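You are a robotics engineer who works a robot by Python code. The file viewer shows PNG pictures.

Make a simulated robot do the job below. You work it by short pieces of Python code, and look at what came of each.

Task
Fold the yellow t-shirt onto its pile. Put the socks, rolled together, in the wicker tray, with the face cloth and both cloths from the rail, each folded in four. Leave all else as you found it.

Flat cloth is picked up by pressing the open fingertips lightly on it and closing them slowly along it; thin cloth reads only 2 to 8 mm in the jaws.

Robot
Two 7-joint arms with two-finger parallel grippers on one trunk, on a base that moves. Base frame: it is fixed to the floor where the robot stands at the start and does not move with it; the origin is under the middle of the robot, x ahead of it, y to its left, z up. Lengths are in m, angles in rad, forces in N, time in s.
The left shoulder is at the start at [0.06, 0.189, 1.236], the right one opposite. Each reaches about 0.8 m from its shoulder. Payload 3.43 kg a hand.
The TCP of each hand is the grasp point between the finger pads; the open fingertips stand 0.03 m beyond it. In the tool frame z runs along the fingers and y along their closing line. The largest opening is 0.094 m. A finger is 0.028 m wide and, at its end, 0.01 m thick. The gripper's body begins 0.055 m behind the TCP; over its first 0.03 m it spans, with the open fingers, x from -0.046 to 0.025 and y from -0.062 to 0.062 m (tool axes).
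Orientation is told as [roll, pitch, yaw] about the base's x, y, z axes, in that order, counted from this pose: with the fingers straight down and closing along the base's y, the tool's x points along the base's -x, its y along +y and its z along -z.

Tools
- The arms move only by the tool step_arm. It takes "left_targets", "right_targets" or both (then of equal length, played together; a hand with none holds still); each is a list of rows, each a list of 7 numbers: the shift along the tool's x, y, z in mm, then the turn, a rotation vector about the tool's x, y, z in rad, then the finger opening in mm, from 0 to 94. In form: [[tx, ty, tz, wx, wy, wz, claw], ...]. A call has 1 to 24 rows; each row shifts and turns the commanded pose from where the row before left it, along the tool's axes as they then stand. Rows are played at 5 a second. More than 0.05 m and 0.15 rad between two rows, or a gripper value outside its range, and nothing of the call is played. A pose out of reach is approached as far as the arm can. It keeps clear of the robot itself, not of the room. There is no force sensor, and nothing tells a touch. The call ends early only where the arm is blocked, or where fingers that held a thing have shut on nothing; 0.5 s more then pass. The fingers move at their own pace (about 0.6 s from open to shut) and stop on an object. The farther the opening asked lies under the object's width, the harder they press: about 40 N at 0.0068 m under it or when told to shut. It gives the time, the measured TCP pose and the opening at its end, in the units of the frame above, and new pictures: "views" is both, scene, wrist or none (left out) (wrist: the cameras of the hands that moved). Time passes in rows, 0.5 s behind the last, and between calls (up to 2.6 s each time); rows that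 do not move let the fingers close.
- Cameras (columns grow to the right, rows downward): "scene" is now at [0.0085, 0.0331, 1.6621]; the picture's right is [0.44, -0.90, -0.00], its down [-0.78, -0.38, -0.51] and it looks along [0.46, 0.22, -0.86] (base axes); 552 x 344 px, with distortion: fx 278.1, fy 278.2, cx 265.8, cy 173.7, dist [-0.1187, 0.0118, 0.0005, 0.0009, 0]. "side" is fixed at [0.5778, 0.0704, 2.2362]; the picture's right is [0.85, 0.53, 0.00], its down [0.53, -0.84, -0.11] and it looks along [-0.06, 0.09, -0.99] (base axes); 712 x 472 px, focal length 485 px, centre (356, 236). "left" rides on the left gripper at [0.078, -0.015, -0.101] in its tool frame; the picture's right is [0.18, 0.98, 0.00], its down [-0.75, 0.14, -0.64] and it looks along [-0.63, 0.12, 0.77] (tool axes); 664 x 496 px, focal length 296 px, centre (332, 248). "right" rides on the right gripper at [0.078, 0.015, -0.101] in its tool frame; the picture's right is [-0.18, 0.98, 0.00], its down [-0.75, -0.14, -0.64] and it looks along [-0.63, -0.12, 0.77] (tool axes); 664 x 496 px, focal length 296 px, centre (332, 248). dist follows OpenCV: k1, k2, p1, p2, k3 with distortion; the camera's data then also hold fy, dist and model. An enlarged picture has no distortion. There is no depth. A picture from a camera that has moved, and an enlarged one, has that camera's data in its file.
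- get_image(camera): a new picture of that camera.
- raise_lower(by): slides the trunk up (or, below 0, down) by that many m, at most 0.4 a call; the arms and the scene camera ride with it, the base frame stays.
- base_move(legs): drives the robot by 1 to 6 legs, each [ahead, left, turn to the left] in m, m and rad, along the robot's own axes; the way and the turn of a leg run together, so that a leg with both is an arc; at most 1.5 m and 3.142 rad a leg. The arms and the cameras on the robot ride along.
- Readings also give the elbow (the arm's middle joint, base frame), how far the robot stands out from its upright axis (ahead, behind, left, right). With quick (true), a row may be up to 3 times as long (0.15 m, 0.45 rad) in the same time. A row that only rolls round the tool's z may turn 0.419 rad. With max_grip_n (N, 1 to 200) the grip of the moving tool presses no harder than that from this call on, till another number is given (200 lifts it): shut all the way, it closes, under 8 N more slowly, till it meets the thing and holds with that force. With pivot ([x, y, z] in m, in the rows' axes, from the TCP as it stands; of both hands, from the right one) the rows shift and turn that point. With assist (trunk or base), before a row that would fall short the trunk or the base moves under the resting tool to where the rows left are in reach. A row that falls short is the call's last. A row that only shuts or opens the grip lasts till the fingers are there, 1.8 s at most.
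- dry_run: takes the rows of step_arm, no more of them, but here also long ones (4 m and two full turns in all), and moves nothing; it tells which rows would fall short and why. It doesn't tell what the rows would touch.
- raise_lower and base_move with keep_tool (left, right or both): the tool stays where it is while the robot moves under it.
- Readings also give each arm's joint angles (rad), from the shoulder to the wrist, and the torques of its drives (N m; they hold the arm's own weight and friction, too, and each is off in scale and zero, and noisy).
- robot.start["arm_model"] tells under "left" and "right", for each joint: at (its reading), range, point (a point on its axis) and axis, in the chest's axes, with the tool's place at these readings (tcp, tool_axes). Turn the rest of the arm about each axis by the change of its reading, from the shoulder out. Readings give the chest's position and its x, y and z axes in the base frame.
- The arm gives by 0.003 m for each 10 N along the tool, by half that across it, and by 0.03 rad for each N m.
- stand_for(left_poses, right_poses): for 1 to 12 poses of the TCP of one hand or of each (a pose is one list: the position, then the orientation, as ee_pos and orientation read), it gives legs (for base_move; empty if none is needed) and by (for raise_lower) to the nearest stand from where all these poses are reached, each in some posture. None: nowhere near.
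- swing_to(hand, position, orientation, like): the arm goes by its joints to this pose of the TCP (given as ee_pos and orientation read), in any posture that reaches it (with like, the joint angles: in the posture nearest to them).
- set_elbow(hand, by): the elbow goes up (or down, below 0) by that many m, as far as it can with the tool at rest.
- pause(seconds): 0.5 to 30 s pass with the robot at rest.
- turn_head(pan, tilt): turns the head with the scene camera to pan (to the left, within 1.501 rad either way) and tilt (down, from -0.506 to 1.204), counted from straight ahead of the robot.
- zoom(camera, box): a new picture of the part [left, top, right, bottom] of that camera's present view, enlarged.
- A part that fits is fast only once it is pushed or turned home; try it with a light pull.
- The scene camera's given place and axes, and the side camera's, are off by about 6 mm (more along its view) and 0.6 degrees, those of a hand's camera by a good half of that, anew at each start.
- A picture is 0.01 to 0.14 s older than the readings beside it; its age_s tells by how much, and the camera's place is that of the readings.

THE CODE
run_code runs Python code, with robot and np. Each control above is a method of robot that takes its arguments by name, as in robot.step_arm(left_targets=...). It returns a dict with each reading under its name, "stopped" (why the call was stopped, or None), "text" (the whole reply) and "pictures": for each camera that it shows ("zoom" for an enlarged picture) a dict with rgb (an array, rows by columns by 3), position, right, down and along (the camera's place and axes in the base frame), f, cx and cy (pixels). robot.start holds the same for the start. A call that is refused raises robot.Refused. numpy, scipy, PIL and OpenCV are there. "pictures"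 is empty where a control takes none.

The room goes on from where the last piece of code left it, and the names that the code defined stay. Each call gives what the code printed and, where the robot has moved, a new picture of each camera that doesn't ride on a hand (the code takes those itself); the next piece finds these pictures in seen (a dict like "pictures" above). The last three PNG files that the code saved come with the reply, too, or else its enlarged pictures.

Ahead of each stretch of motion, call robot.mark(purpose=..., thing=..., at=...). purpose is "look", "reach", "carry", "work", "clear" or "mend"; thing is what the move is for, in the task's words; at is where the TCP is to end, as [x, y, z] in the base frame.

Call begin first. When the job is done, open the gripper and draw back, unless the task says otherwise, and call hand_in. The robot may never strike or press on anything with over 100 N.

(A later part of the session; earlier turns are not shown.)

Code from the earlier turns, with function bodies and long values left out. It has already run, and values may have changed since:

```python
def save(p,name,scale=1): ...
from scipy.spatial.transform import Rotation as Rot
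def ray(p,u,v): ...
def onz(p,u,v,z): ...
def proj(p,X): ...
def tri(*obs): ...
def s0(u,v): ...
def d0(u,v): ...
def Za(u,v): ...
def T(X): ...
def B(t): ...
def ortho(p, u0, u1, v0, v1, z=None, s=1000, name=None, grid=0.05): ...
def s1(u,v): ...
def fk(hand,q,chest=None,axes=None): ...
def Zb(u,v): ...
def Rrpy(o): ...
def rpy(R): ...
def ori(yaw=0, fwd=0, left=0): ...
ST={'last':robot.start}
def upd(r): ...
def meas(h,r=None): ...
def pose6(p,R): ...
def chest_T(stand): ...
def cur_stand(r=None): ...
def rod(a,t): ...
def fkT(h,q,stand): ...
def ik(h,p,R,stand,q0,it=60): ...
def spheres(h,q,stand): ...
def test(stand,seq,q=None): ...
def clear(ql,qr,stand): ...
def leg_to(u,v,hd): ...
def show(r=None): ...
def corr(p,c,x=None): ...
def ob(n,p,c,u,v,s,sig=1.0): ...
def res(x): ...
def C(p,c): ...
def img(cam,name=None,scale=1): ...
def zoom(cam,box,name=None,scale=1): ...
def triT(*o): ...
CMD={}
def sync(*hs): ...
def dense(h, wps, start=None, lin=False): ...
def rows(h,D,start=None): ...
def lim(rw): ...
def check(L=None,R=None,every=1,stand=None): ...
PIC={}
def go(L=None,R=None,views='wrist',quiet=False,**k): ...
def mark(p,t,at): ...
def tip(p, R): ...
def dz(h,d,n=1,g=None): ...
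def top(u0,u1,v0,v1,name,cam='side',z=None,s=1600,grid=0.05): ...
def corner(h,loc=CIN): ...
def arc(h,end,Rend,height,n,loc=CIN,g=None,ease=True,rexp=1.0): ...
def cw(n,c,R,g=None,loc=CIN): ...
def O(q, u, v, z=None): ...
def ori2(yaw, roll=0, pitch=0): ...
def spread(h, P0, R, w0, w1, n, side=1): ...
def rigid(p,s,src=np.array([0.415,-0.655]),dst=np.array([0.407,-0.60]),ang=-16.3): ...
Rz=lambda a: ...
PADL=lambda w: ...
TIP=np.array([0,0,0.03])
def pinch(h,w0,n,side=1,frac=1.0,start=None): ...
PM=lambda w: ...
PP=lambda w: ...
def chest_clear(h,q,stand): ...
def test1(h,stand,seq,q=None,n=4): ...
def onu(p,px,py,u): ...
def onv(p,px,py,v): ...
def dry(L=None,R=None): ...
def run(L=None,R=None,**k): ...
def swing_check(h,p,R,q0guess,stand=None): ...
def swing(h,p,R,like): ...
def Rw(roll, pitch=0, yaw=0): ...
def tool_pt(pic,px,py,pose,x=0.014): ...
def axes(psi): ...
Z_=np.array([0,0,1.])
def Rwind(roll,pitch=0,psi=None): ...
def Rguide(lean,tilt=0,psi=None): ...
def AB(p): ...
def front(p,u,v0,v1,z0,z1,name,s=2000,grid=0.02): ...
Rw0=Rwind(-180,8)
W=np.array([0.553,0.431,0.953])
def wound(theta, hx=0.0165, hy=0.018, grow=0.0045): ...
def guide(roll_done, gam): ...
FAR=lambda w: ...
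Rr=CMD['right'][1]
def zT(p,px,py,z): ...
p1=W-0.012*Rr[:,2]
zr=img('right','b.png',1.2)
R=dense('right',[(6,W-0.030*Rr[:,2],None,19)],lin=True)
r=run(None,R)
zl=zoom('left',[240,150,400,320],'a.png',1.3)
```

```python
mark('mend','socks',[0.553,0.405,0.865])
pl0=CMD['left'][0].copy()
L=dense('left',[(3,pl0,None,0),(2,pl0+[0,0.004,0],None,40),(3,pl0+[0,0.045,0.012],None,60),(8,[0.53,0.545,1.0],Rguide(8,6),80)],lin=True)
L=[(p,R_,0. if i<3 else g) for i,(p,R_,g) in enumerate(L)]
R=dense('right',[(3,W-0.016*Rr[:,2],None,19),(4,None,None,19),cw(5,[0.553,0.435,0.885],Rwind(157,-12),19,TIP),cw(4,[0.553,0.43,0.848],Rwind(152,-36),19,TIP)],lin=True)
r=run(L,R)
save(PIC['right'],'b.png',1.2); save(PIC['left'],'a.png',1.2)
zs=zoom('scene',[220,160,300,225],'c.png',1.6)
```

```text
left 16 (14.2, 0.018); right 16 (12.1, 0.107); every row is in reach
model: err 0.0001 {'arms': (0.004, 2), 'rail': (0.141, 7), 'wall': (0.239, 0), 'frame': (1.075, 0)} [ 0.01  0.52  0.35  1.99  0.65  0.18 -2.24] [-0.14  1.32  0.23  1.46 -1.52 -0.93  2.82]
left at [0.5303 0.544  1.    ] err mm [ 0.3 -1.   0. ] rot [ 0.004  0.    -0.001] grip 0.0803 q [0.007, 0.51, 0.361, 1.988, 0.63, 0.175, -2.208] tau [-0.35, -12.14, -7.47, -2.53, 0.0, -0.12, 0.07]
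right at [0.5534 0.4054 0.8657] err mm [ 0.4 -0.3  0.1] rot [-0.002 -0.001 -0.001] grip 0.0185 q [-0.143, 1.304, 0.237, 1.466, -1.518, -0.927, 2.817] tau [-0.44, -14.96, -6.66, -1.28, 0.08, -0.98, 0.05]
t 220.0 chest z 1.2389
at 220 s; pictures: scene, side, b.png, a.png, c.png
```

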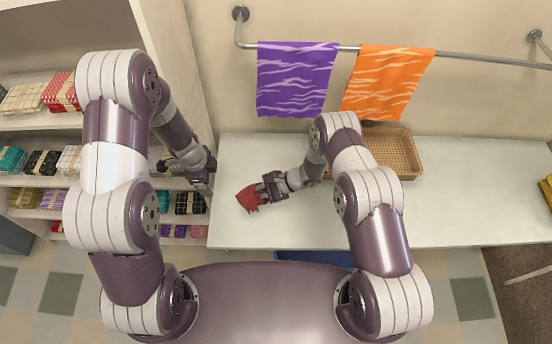

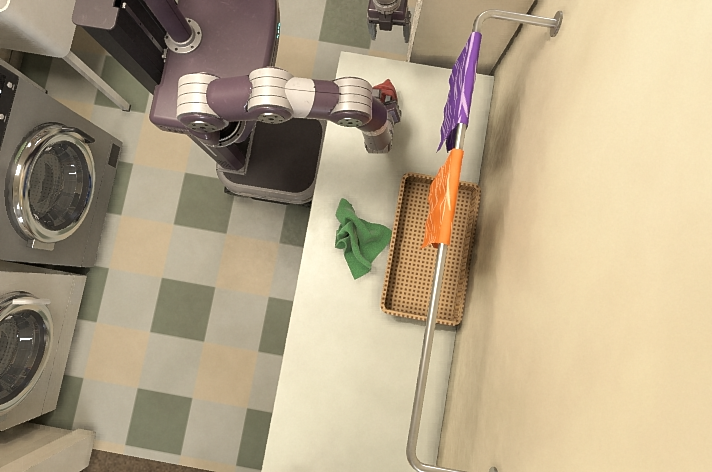

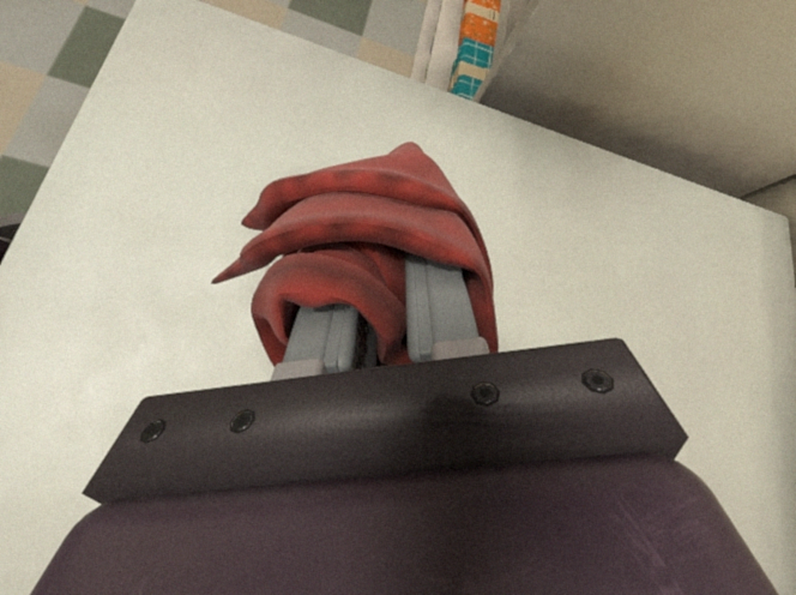

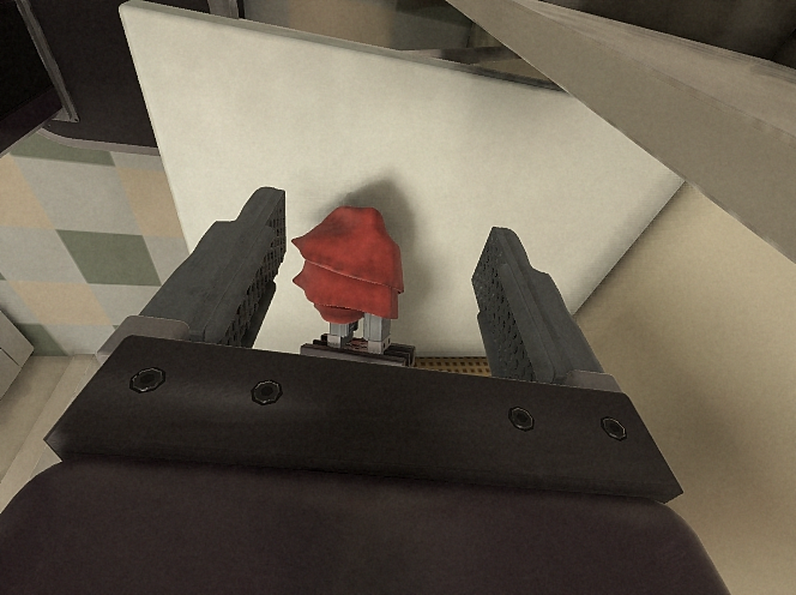

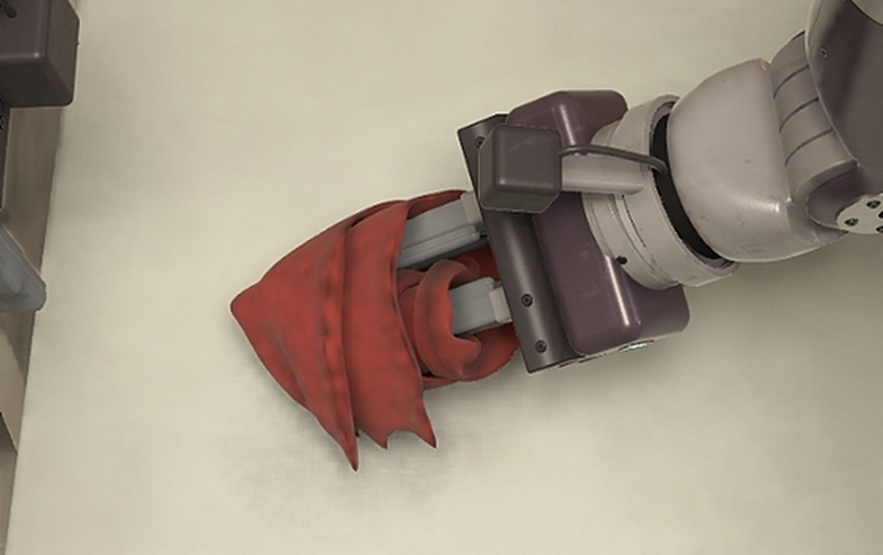

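```python
Rs_=Rwind(150,-62); c0=np.array([0.553,0.436,0.834])
R=dense('right',[cw(4,c0,Rs_,19,TIP),(1,None,None,23),(1,None,None,23),(1,None,None,15),(1,None,None,15),cw(6,c0-0.032*Rs_[:,2],Rs_,17,TIP)],lin=True)
r=run(None,R)
save(PIC['right'],'b.png',1.2); zoom('left',[200,130,400,320],'a.png',1.3)
zs=zoom('scene',[220,160,300,225],'c.png',1.6)
```

```text
right 14 (5.3, 0.114); every row is in reach
model: err 0.0082 {'arms': (0.055, 3), 'rail': (0.144, 12), 'wall': (0.24, 0), 'frame': (1.12, 0)} [ 0.01  0.51  0.36  1.99  0.63  0.18 -2.21] [-0.32  1.34 -0.31  1.93 -1.56 -0.46  2.97]
right at [0.5529 0.4044 0.8886] err mm [-0.1 -2.5 -0.1] rot [ 0.043 -0.    -0.002] grip 0.0166 q [-0.295, 1.223, -0.065, 1.784, -1.611, -0.504, 3.012] tau [-0.37, -14.26, -6.9, -1.87, 0.09, -0.57, 0.04]
t 228.8 chest z 1.239
at 229 s; pictures: scene, side, b.png, a.png, c.png
```

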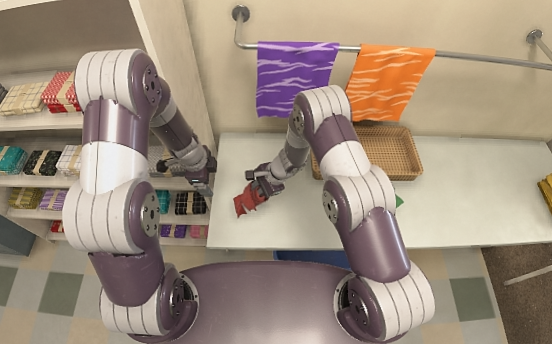

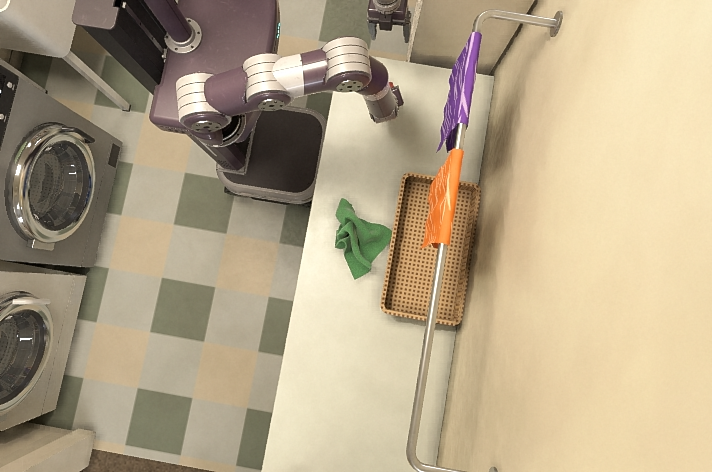

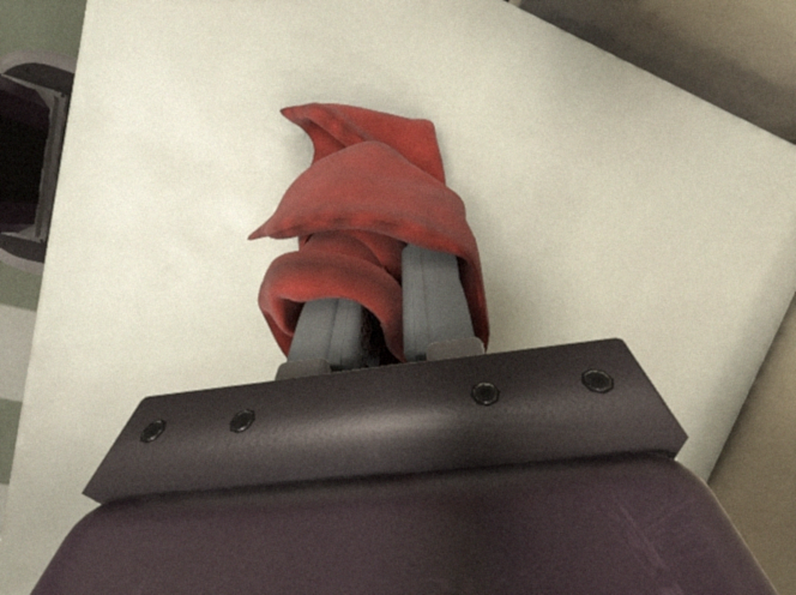

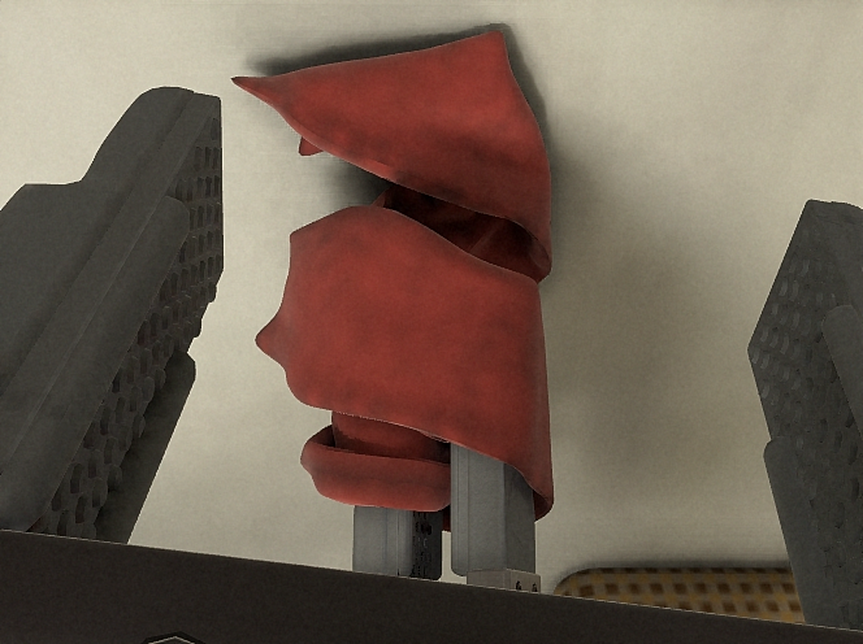

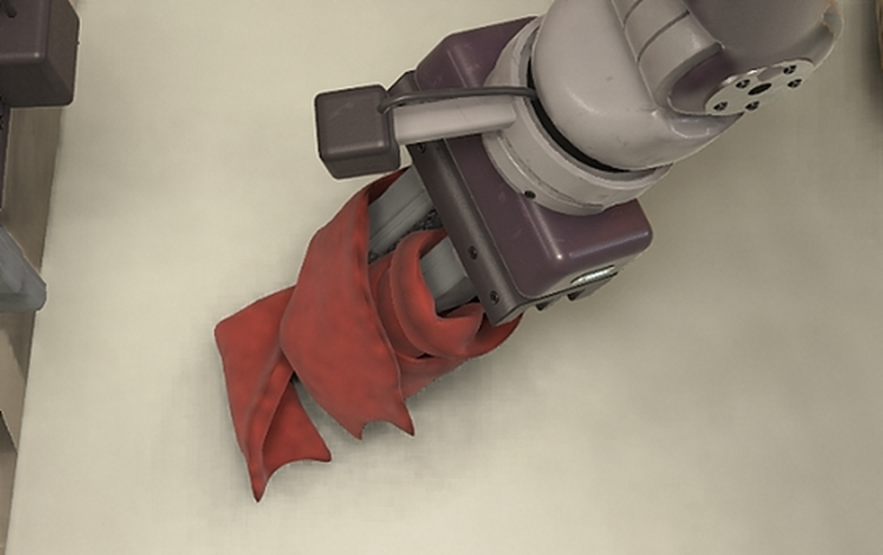

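```python
sync('right')
H1=np.array([0.47,0.41,1.075])
mark('mend','socks',H1)
R=dense('right',[(4,[0.545,0.405,0.915],Rwind(146,-32),8),(7,H1,Rwind(125,8),0)])
R+=[(H1,Rwind(125-305*i/13,8),0.) for i in range(1,14)]
L=None
r=run(None,R,max_grip_n=20)
save(PIC['right'],'b.png',1.2); img('left','a.png',1.2)
zs=zoom('scene',[200,140,320,240],'c.png',1.6)
```

```text
right 24 (35.7, 0.409); every row is in reach
model: err 0.0002 {'arms': (0.067, 10), 'rail': (0.139, 0), 'wall': (0.242, 0), 'frame': (1.079, 7)} [ 0.01  0.51  0.36  1.99  0.63  0.18 -2.21] [-0.08  0.48  1.34  1.15 -1.47 -1.69 -2.97]
right at [0.4702 0.4085 1.0758] err mm [ 0.2 -1.5  0.8] rot [-0.002  0.001  0.006] grip 0.0073 q [-0.07, 0.52, 1.23, 1.262, -1.482, -1.698, -3.011] tau [-0.39, -10.8, -6.35, -1.12, 0.14, -1.19, -0.02]
t 234.8 chest z 1.2365
at 236 s; pictures: scene, side, b.png, a.png, c.png
```

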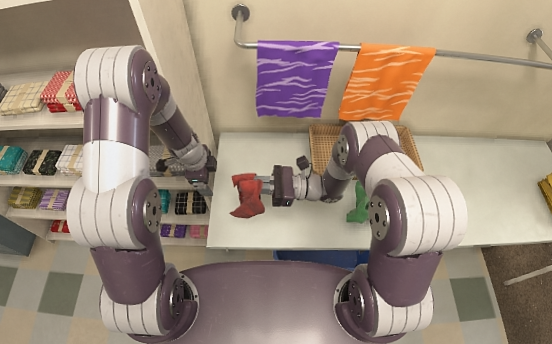

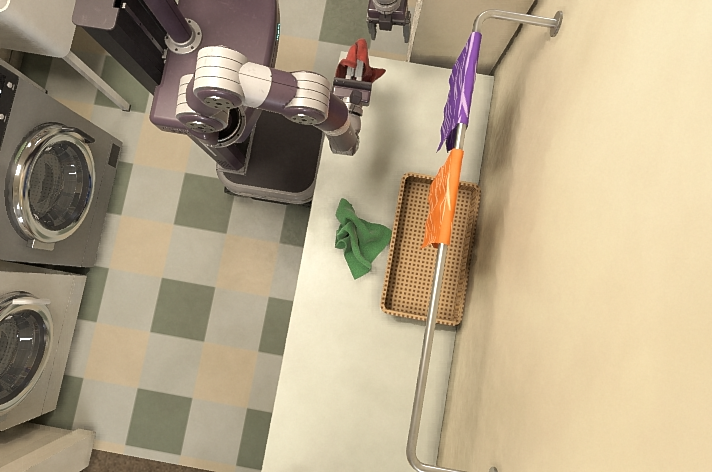

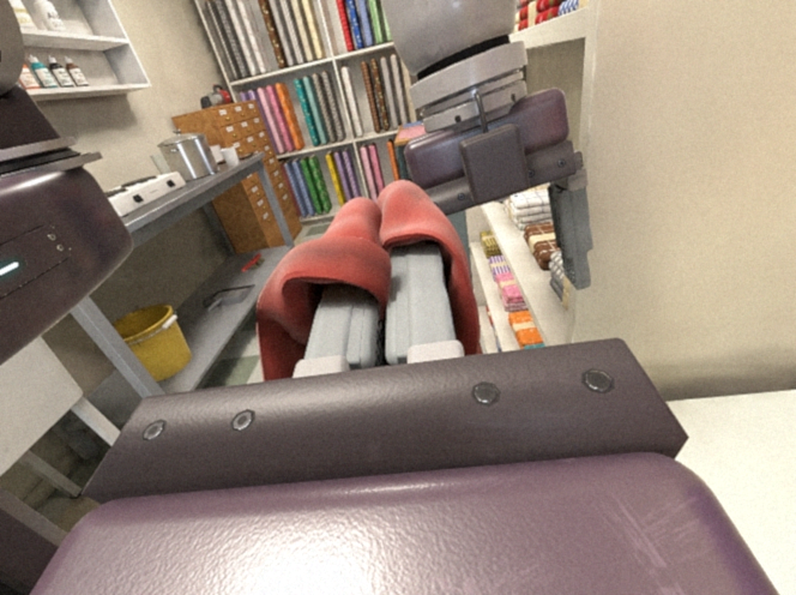

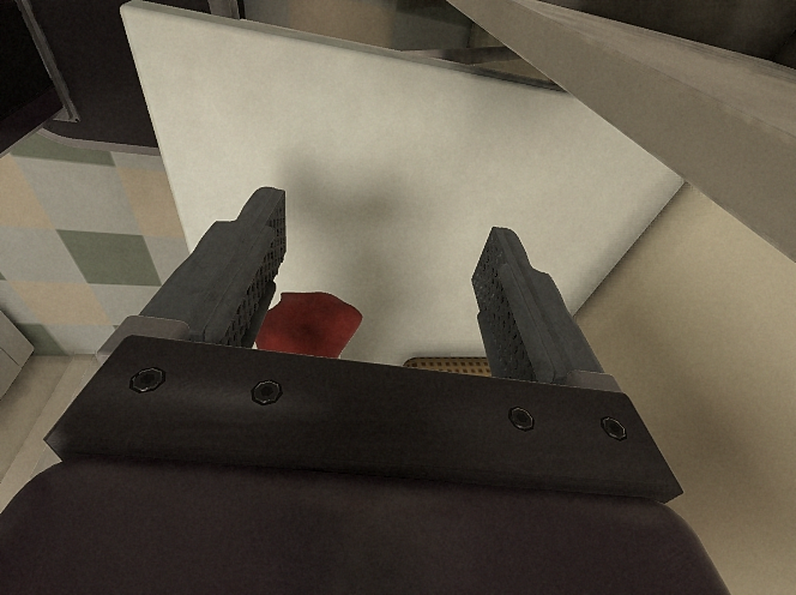

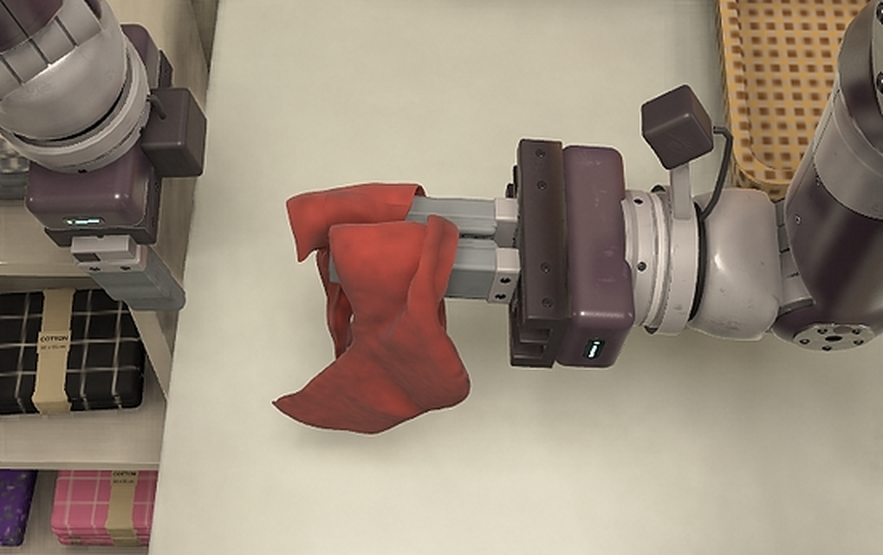

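```python
zs=zoom('scene',[215,160,290,230],'a.png',1.6)
zt=zoom('side',[325,25,400,100],'b.png',1.3)
zl=zoom('left',[190,210,330,320],'c.png',1.2)
for n,(a,b) in dict(toeB=(273,403),heelB=(468,385)).items(): pass
print(meas('right'))
```

```text
(array([0.4702, 0.4085, 1.0758]), array([[ 0.0023,  1.    , -0.0059],
       [-0.1373,  0.0061,  0.9905],
       [ 0.9905, -0.0015,  0.1374]]))
at 239 s; pictures: a.png, b.png, c.png
```

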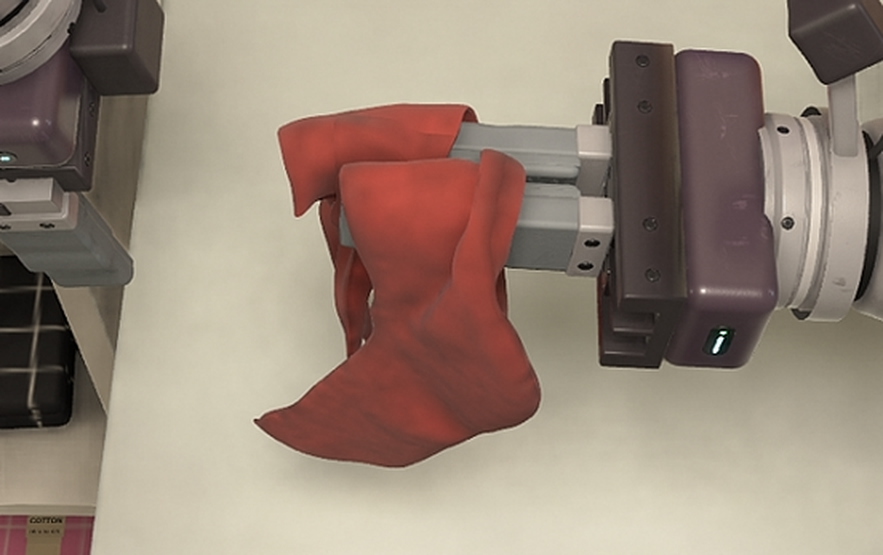

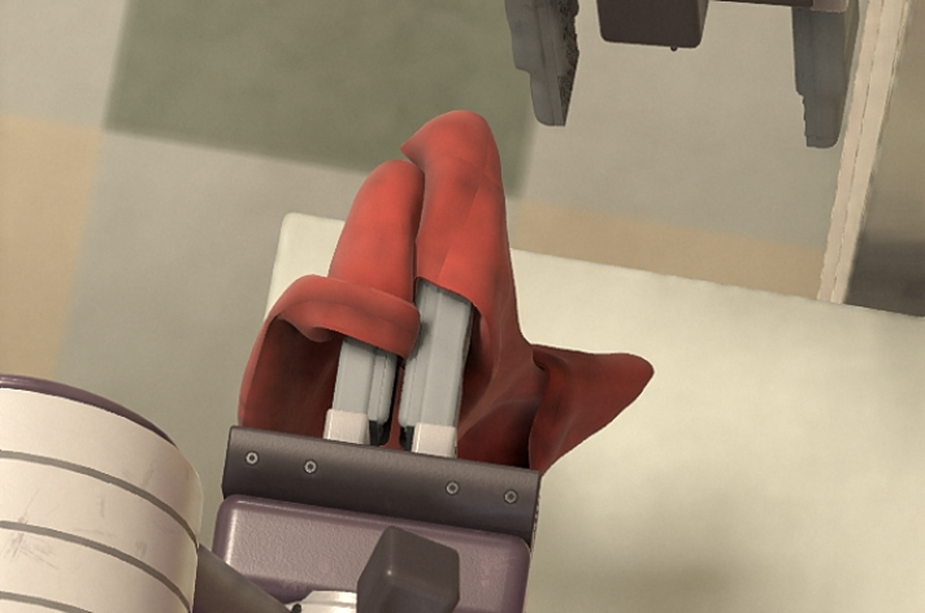

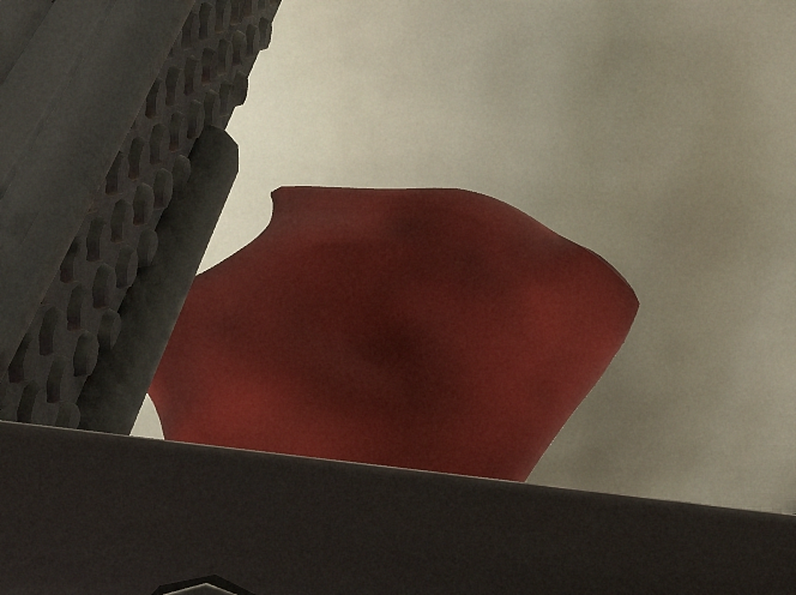

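```python
sync('right')
mark('mend','socks',[0.45,0.39,0.868])
R=dense('right',[(5,[0.56,0.39,1.0],Rwind(-176,2),0),(3,[0.535,0.39,0.945],Rwind(-175,-5),0),(5,[0.45,0.385,0.868],Rwind(-172,-16),0)])
r=run(None,R)
save(PIC['right'],'b.png',1.2); img('left','a.png',1.2)
zs=zoom('scene',[200,150,310,240],'c.png',1.6)
```

```text
right 13 (34.7, 0.041); every row is in reach
model: err 0.0 {'arms': (0.074, 0), 'rail': (0.176, 0), 'wall': (0.234, 4), 'frame': (1.067, 4)} [ 0.01  0.56  0.26  2.05  0.66  0.17 -2.24] [-0.01  1.01  1.25  0.85 -1.56 -1.29 -2.97]
right at [0.4498 0.3862 0.8672] err mm [-0.2  1.2 -0.8] rot [ 0.005 -0.003 -0.003] grip 0.0073 q [-0.016, 1.037, 1.182, 0.927, -1.543, -1.299, -3.012] tau [-0.67, -10.68, -4.03, -0.81, -0.1, -1.1, 0.05]
t 241.9 chest z 1.2365
at 242 s; pictures: scene, side, b.png, a.png, c.png
```

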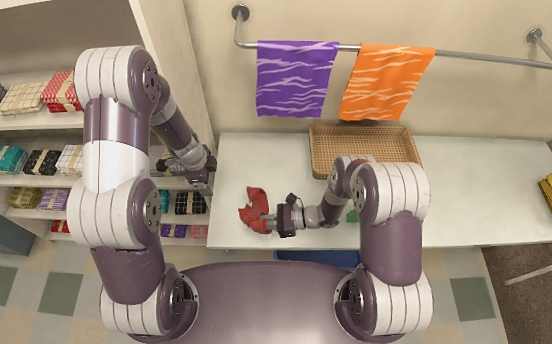

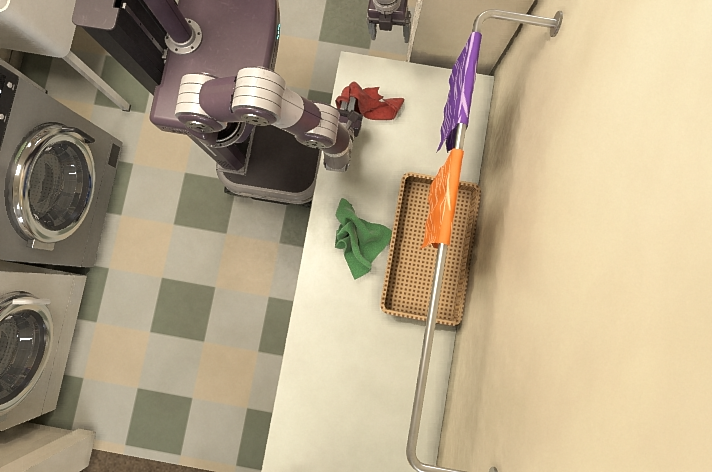

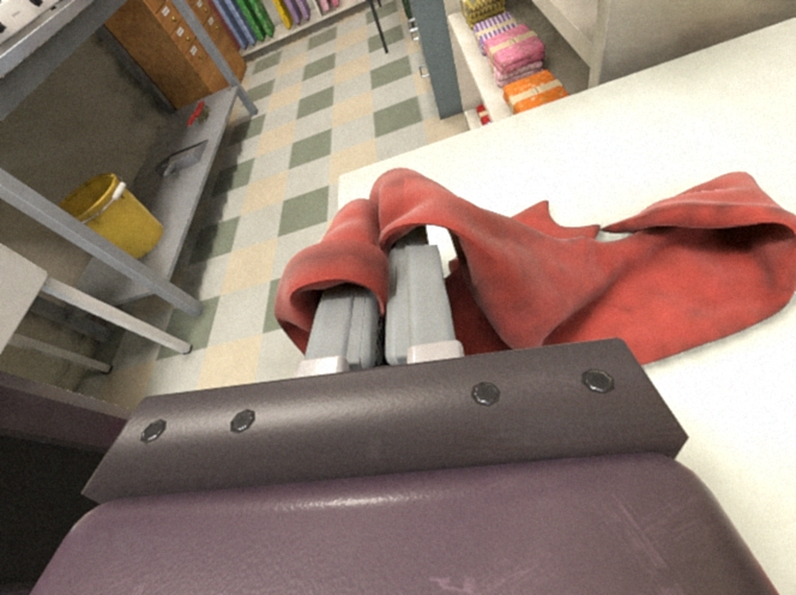

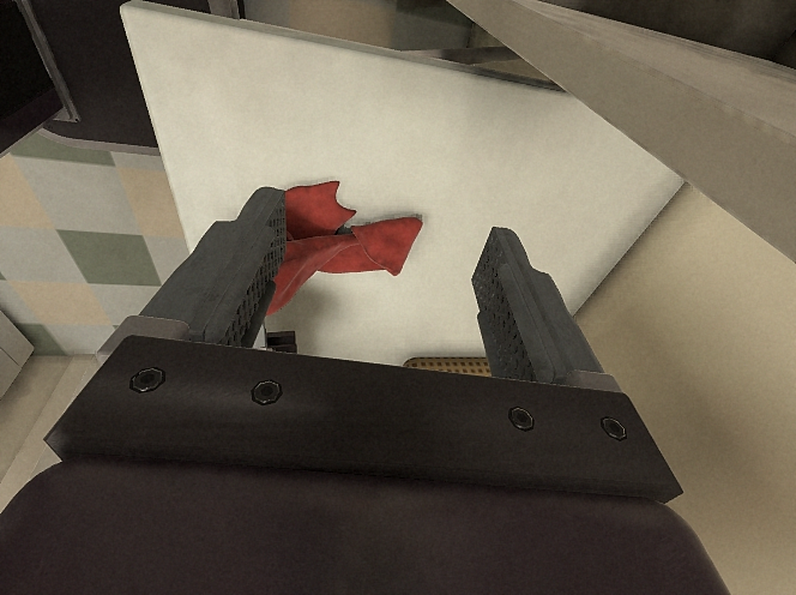

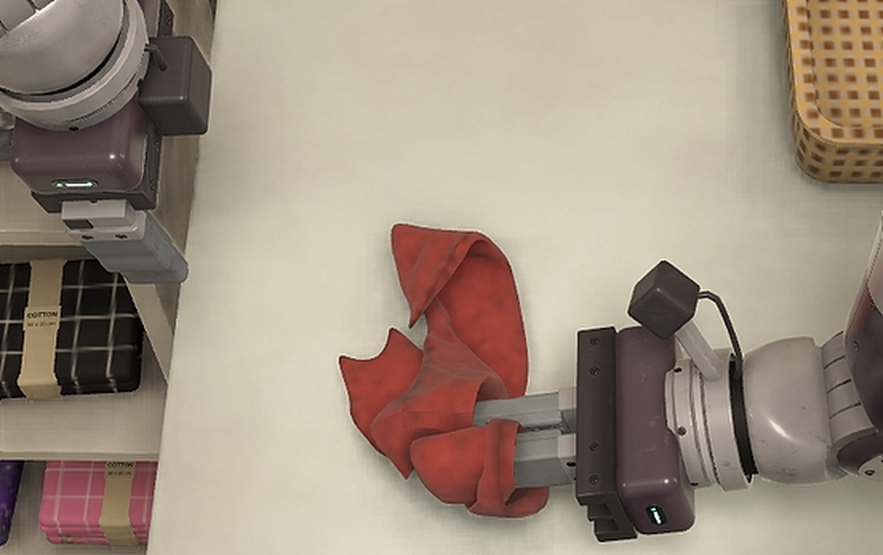

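```python
q=top(0.38,0.66,0.32,0.56,'a.png',s=3400,grid=0.02)
zl=zoom('left',[210,130,370,270],'b.png',1.4)
```

```text
at 242 s; pictures: a.png, b.png
```

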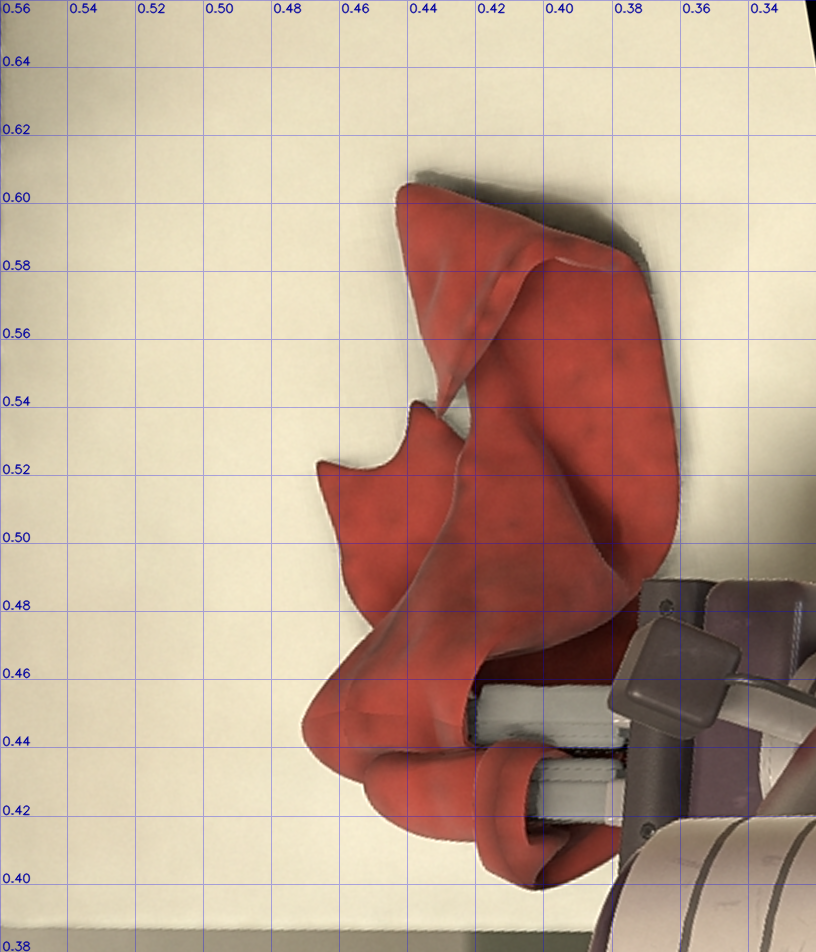

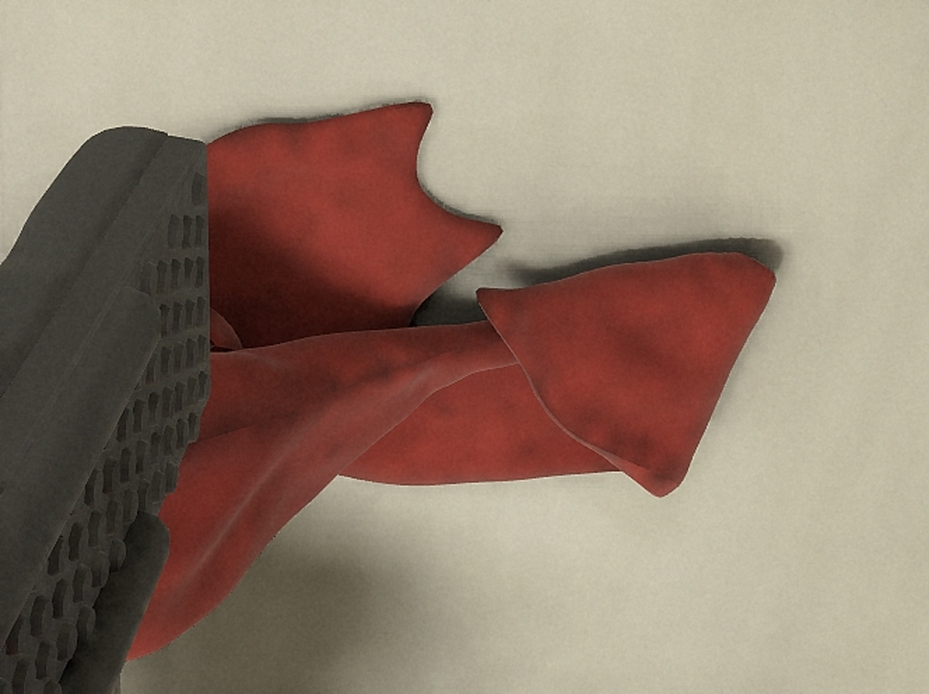

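```python
sync('right')
H2=np.array([0.49,0.27,1.145])
mark('mend','socks',H2)
R=dense('right',[(4,[0.49,0.375,0.97],Rwind(-172,-12),0),(8,H2,Rwind(-172,-8),0)])
r=run(None,R)
zs=zoom('scene',[230,130,350,240],'c.png',1.6)
img('left','a.png',1.2)
zt=zoom('side',[330,60,405,150],'b.png',1.3)
```

```text
right 12 (30.1, 0.016); every row is in reach
model: err 0.0 {'arms': (0.123, 3), 'rail': (0.164, 11), 'wall': (0.275, 0), 'frame': (0.983, 11)} [ 0.01  0.56  0.26  2.05  0.66  0.17 -2.24] [ 0.35  0.21  1.06  1.45 -1.94 -1.58 -2.61]
right at [0.4906 0.2696 1.1454] err mm [ 0.6 -0.4  0.4] rot [-0.004  0.002 -0.001] grip 0.0074 q [0.356, 0.199, 1.065, 1.45, -1.946, -1.58, -2.602] tau [-0.75, -8.88, -7.74, -2.43, 0.46, -1.2, -0.02]
t 245.1 chest z 1.2365
at 246 s; pictures: scene, side, c.png, a.png, b.png
```

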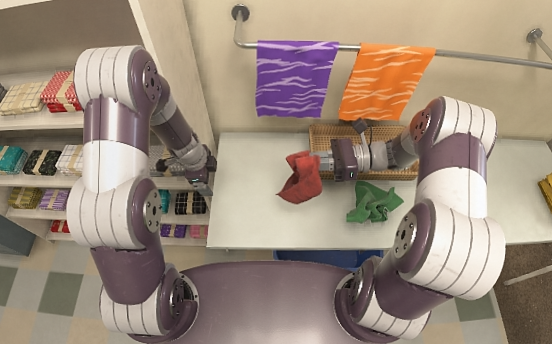

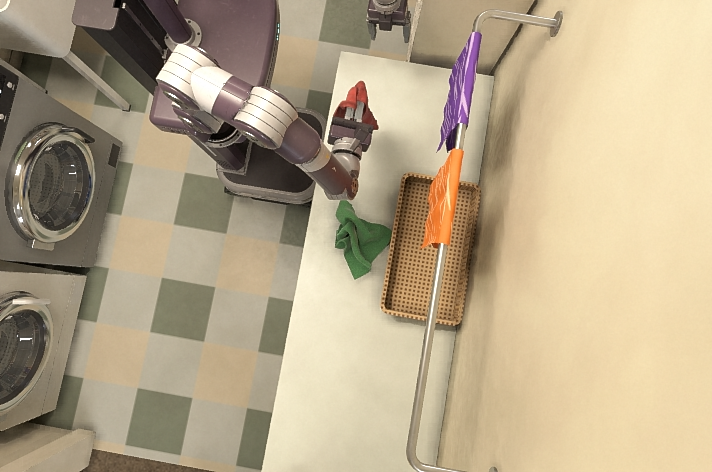

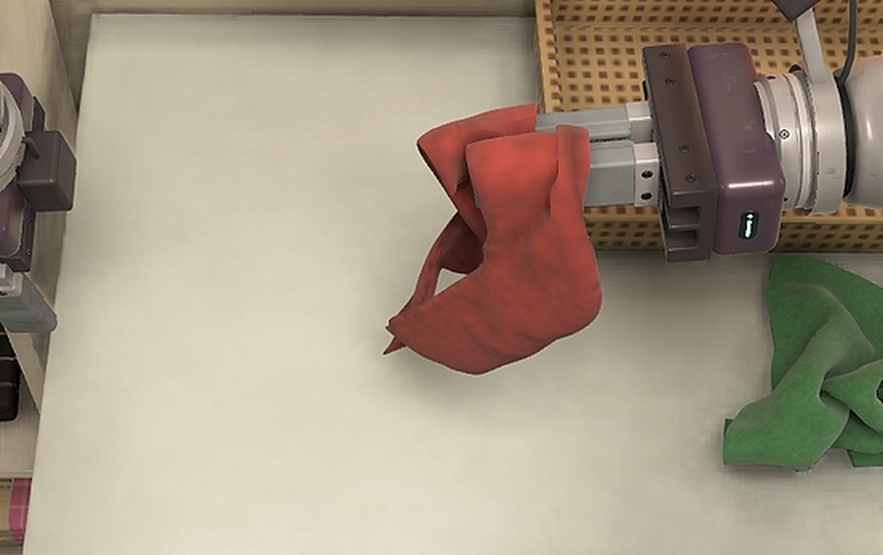

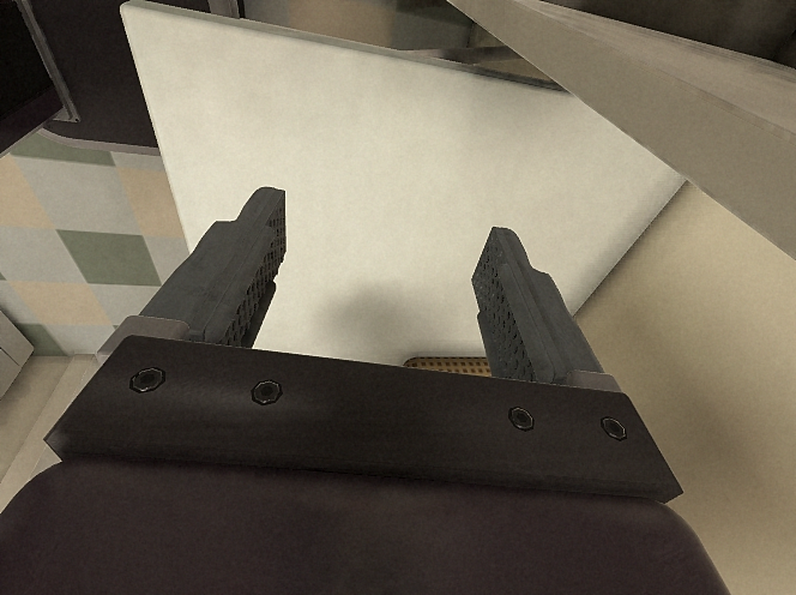

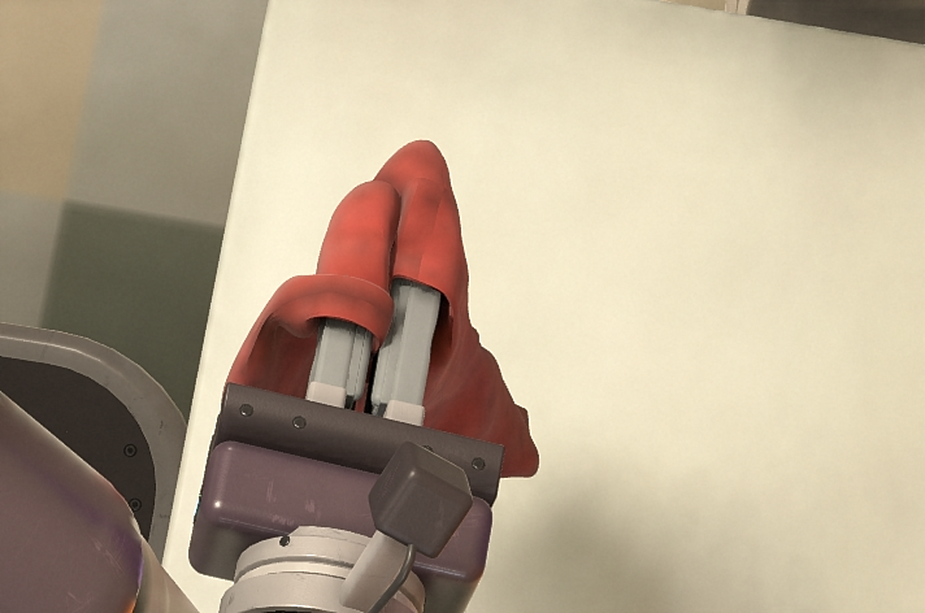

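```python
def RwL(roll,pitch=0):
    R=np.stack([-Z_,np.array([1.,0,0]),np.array([0,-1.,0])],1)
    R=Rot.from_rotvec([-np.radians(pitch),0,0]).as_matrix()@R
    return R@Rot.from_euler('z',roll,degrees=True).as_matrix()
print(np.linalg.det(RwL(0)),RwL(0,-20)[:,2],RwL(-160,0)[:,0])
front(zs,0.49,0.20,0.44,0.88,1.20,'a.png')
preL=np.array([0.495,0.43,0.985]); st=cur_stand()
for roll in (-165,-160):
  for g in ([0,1.2,0.5,1.3,1.5,-1.3,-2.9],[0,1.2,0.2,1.7,1.5,-1.3,-2.9]):
    q,e=ik('left',preL,RwL(roll,-20),st,g); print(roll,q.round(2),round(e,4),round(chest_clear('left',q,st),3))
```

```text
1.0 [ 0.     -0.9397 -0.342 ] [-0.342   0.      0.9397]
-165 [ 0.69  1.11 -0.1   2.41  2.83 -0.4  -2.97] 0.4653 0.04
-165 [ 0.8   1.28 -0.36  2.54  2.83 -0.15 -2.97] 0.4622 0.044
-160 [ 0.61  1.12 -0.15  2.45  2.83 -0.25 -2.97] 0.4651 0.044
-160 [ 0.66  1.14 -0.16  2.45  2.83 -0.11 -2.97] 0.4676 0.05
at 246 s; pictures: a.png
```

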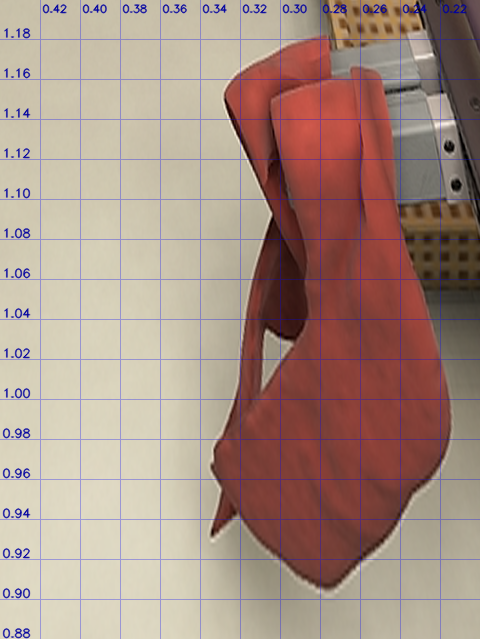

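```python
for j5 in (1.5,-1.5):
    q,e=ik('left',preL,RwL(0,-20),st,[0.1,1.2,0.3,1.4,j5,-1.2,0]); print(j5,q.round(2),round(e,4))
q,e=ik('left',preL,RwL(0,-20),st,[0.1,1.2,0.3,1.4,1.5,-1.2,0]); qq=q
for roll in range(-20,-181,-20):
    qq,e=ik('left',preL,RwL(roll,-20),st,qq); print(roll,qq.round(2),round(e,4),round(chest_clear('left',qq,st),3))
```

```text
1.5 [ 0.33  1.24 -0.33  2.51  1.37  0.93  2.82] 0.1254
-1.5 [ 0.19  0.97  0.41  1.75 -1.77 -1.22  0.01] 0.0
-20 [ 0.22  1.27 -0.33  2.5   1.62  0.93  2.97] 0.1181 0.072
-40 [ 0.28  1.33 -0.33  2.54  1.76  0.93  2.97] 0.1612 0.07
-60 [ 0.32  1.36 -0.33  2.54  1.91  0.93  2.97] 0.226 0.085
-80 [ 0.35  1.37 -0.33  2.54  2.07  0.93  2.97] 0.3031 0.102
-100 [ 0.37  1.36 -0.33  2.54  2.24  0.93  2.97] 0.3875 0.111
-120 [ 0.36  1.33 -0.33  2.54  2.45  0.93  2.97] 0.4769 0.126
-140 [ 0.3   1.27 -0.33  2.54  2.71  0.93  2.97] 0.5683 0.143
-160 [2.2  1.12 1.63 1.68 2.83 0.02 2.89] 0.2604 -0.042
-180 [2.22 1.13 1.63 1.7  2.83 0.12 2.97] 0.2709 -0.046
at 246 s; pictures: none, as the robot has not moved
```

```python
q,e=ik('left',preL,RwL(0,-20),st,[0.1,1.2,0.3,1.4,-1.5,-1.2,0])
for sg in (-1,1):
    qq=q
    for roll in range(20*sg,201*sg,20*sg):
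        qq,e=ik('left',preL,RwL(roll,-20),st,qq)
        if abs(roll)>=140 or abs(roll)==20: print(roll,qq.round(2),round(e,4),round(chest_clear('left',qq,st),3))
print(ST['last']['left_joint angles'])
```

```text
-20 [ 0.19  0.99  0.37  1.78 -1.77 -1.22  0.36] 0.0001 0.144
-140 [ 0.18  1.09  0.18  1.9  -1.76 -1.22  2.42] 0.0001 0.147
-160 [ 0.18  1.1   0.16  1.91 -1.75 -1.22  2.77] 0.0001 0.15
-180 [ 0.19  1.33 -0.27  2.21 -1.69 -1.21  2.97] 0.02 0.126
-200 [ 0.2   1.37 -0.27  2.39 -1.51 -1.21  2.97] 0.0731 0.075
20 [ 0.19  0.94  0.45  1.73 -1.77 -1.23 -0.33] 0.0001 0.141
140 [ 0.19  0.8   0.71  1.54 -1.79 -1.24 -2.36] 0.0001 0.142
160 [ 0.18  0.78  0.76  1.51 -1.8  -1.24 -2.69] 0.0001 0.14
180 [ 0.18  0.66  0.98  1.33 -1.82 -1.26 -2.97] 0.0 0.142
200 [ 0.18  0.4   1.63  0.63 -1.92 -1.35 -2.97] 0.0143 0.123
[0.007, 0.562, 0.258, 2.051, 0.661, 0.168, -2.241]
at 246 s; pictures: none, as the robot has not moved
```

```python
preL=np.array([0.485,0.425,0.985]); RL0=RwL(-163,-18)
q1,e=ik('left',preL,RL0,st,[0.18,1.05,0.2,1.9,-1.75,-1.22,2.8]); print(q1.round(2),e)
q0=np.array(ST['last']['left_joint angles']); qr=np.array(ST['last']['right_joint angles'])
def shelf(s): return (np.hypot(np.clip(0.58-s[:,0],0,9),np.clip(0.575-s[:,1],0,9))-s[:,3]).min()
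for t in np.linspace(0,1,13):
    q=q0+(q1-q0)*t; P,A,Rt=fkT('left',q,st); s=spheres('left',q,st)
    print(round(t,2),P[-1].round(3),'cam',(P[-1]+Rt@[0.085,-0.015,-0.108]).round(3),'shelf',round(shelf(s),3),'low',(s[:,2]-s[:,3]).min().round(3),'chest',round(chest_clear('left',q,st),3),clear(q,qr,st)['arms'])
```

```text
[ 0.18  1.08  0.22  1.9  -1.74 -1.25  2.78] 1.6789256472564427e-06
0.0 [0.528 0.543 1.002] cam [0.5   0.639 1.098] shelf 0.008 low 0.97 chest 0.183 0.214
0.08 [0.542 0.565 0.99 ] cam [0.487 0.646 1.088] shelf -0.019 low 0.959 chest 0.201 0.226
0.17 [0.56  0.58  0.982] cam [0.48  0.646 1.073] shelf -0.032 low 0.95 chest 0.219 0.233
0.25 [0.579 0.585 0.975] cam [0.477 0.637 1.053] shelf -0.033 low 0.944 chest 0.221 0.237
0.33 [0.596 0.582 0.97 ] cam [0.478 0.621 1.032] shelf -0.033 low 0.939 chest 0.222 0.241
0.42 [0.609 0.57  0.966] cam [0.482 0.598 1.013] shelf -0.033 low 0.935 chest 0.223 0.238
0.5 [0.616 0.551 0.962] cam [0.485 0.568 1.001] shelf -0.033 low 0.932 chest 0.209 0.231
0.58 [0.615 0.527 0.96 ] cam [0.484 0.537 1.001] shelf -0.033 low 0.931 chest 0.192 0.223
0.67 [0.606 0.5   0.959] cam [0.479 0.51  1.013] shelf -0.025 low 0.931 chest 0.175 0.215
0.75 [0.587 0.474 0.961] cam [0.471 0.492 1.035] shelf 0.006 low 0.933 chest 0.161 0.19
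0.83 [0.559 0.451 0.966] cam [0.466 0.486 1.062] shelf 0.024 low 0.935 chest 0.153 0.174
0.92 [0.524 0.434 0.974] cam [0.466 0.49  1.086] shelf 0.035 low 0.94 chest 0.156 0.171
1.0 [0.485 0.425 0.985] cam [0.474 0.501 1.1  ] shelf 0.034 low 0.953 chest 0.137 0.171
at 246 s; pictures: none, as the robot has not moved
```

```python
L=dense('left',[(9,[0.49,0.46,0.985],ori(-25,30,0),84)])
dry(L,None)
q=np.array(ST['last']['left_joint angles'])
for d in L: q,e=ik('left',d[0],d[1],st,q)
def sw_report(h,q0,q1,qo):
    for t in np.linspace(0,1,11):
        q=q0+(q1-q0)*t; P,A,Rt=fkT(h,q,st); s=spheres(h,q,st); qs=(q,qo) if h=='left' else (qo,q)
        print(round(t,2),P[-1].round(3),'cam',(P[-1]+Rt@[0.085,0,-0.108]).round(3),'shelf',round(shelf(s),3),'low',(s[:,2]-s[:,3]).min().round(3),'chest',round(chest_clear(h,q,st),3),clear(*qs,st)['arms'])
print(q.round(2)); sw_report('left',q,q1,qr)
```

```text
left 9 (10.6, 0.131); every row is in reach
model: err 0.0007 {'arms': (0.125, 8), 'rail': (0.164, 0), 'wall': (0.28, 0), 'frame': (0.983, 0)} [-0.43 -0.26  1.51  1.57  0.92 -0.26 -0.96] [ 0.36  0.2   1.06  1.45 -1.95 -1.58 -2.6 ]
[-0.43 -0.26  1.51  1.57  0.92 -0.26 -0.96]
0.0 [0.49  0.46  0.985] cam [0.369 0.496 1.04 ] shelf 0.099 low 0.955 chest 0.051 0.125
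0.1 [0.521 0.472 0.993] cam [0.392 0.493 1.035] shelf 0.074 low 0.964 chest 0.075 0.124
0.2 [0.551 0.476 1.   ] cam [0.417 0.487 1.029] shelf 0.053 low 0.971 chest 0.094 0.126
0.3 [0.576 0.472 1.004] cam [0.44  0.476 1.024] shelf 0.038 low 0.975 chest 0.113 0.131
0.4 [0.594 0.463 1.004] cam [0.458 0.463 1.023] shelf 0.031 low 0.976 chest 0.132 0.137
0.5 [0.602 0.451 1.001] cam [0.467 0.45  1.027] shelf 0.033 low 0.973 chest 0.145 0.144
0.6 [0.6   0.438 0.996] cam [0.469 0.443 1.037] shelf 0.042 low 0.969 chest 0.147 0.133
0.7 [0.586 0.426 0.99 ] cam [0.465 0.444 1.053] shelf 0.046 low 0.963 chest 0.146 0.128
0.8 [0.561 0.419 0.986] cam [0.46  0.455 1.071] shelf 0.042 low 0.952 chest 0.147 0.135
0.9 [0.527 0.418 0.984] cam [0.458 0.476 1.087] shelf 0.039 low 0.949 chest 0.154 0.153
1.0 [0.485 0.425 0.985] cam [0.46  0.503 1.096] shelf 0.034 low 0.953 chest 0.137 0.171
at 248 s; pictures: scene, side
```

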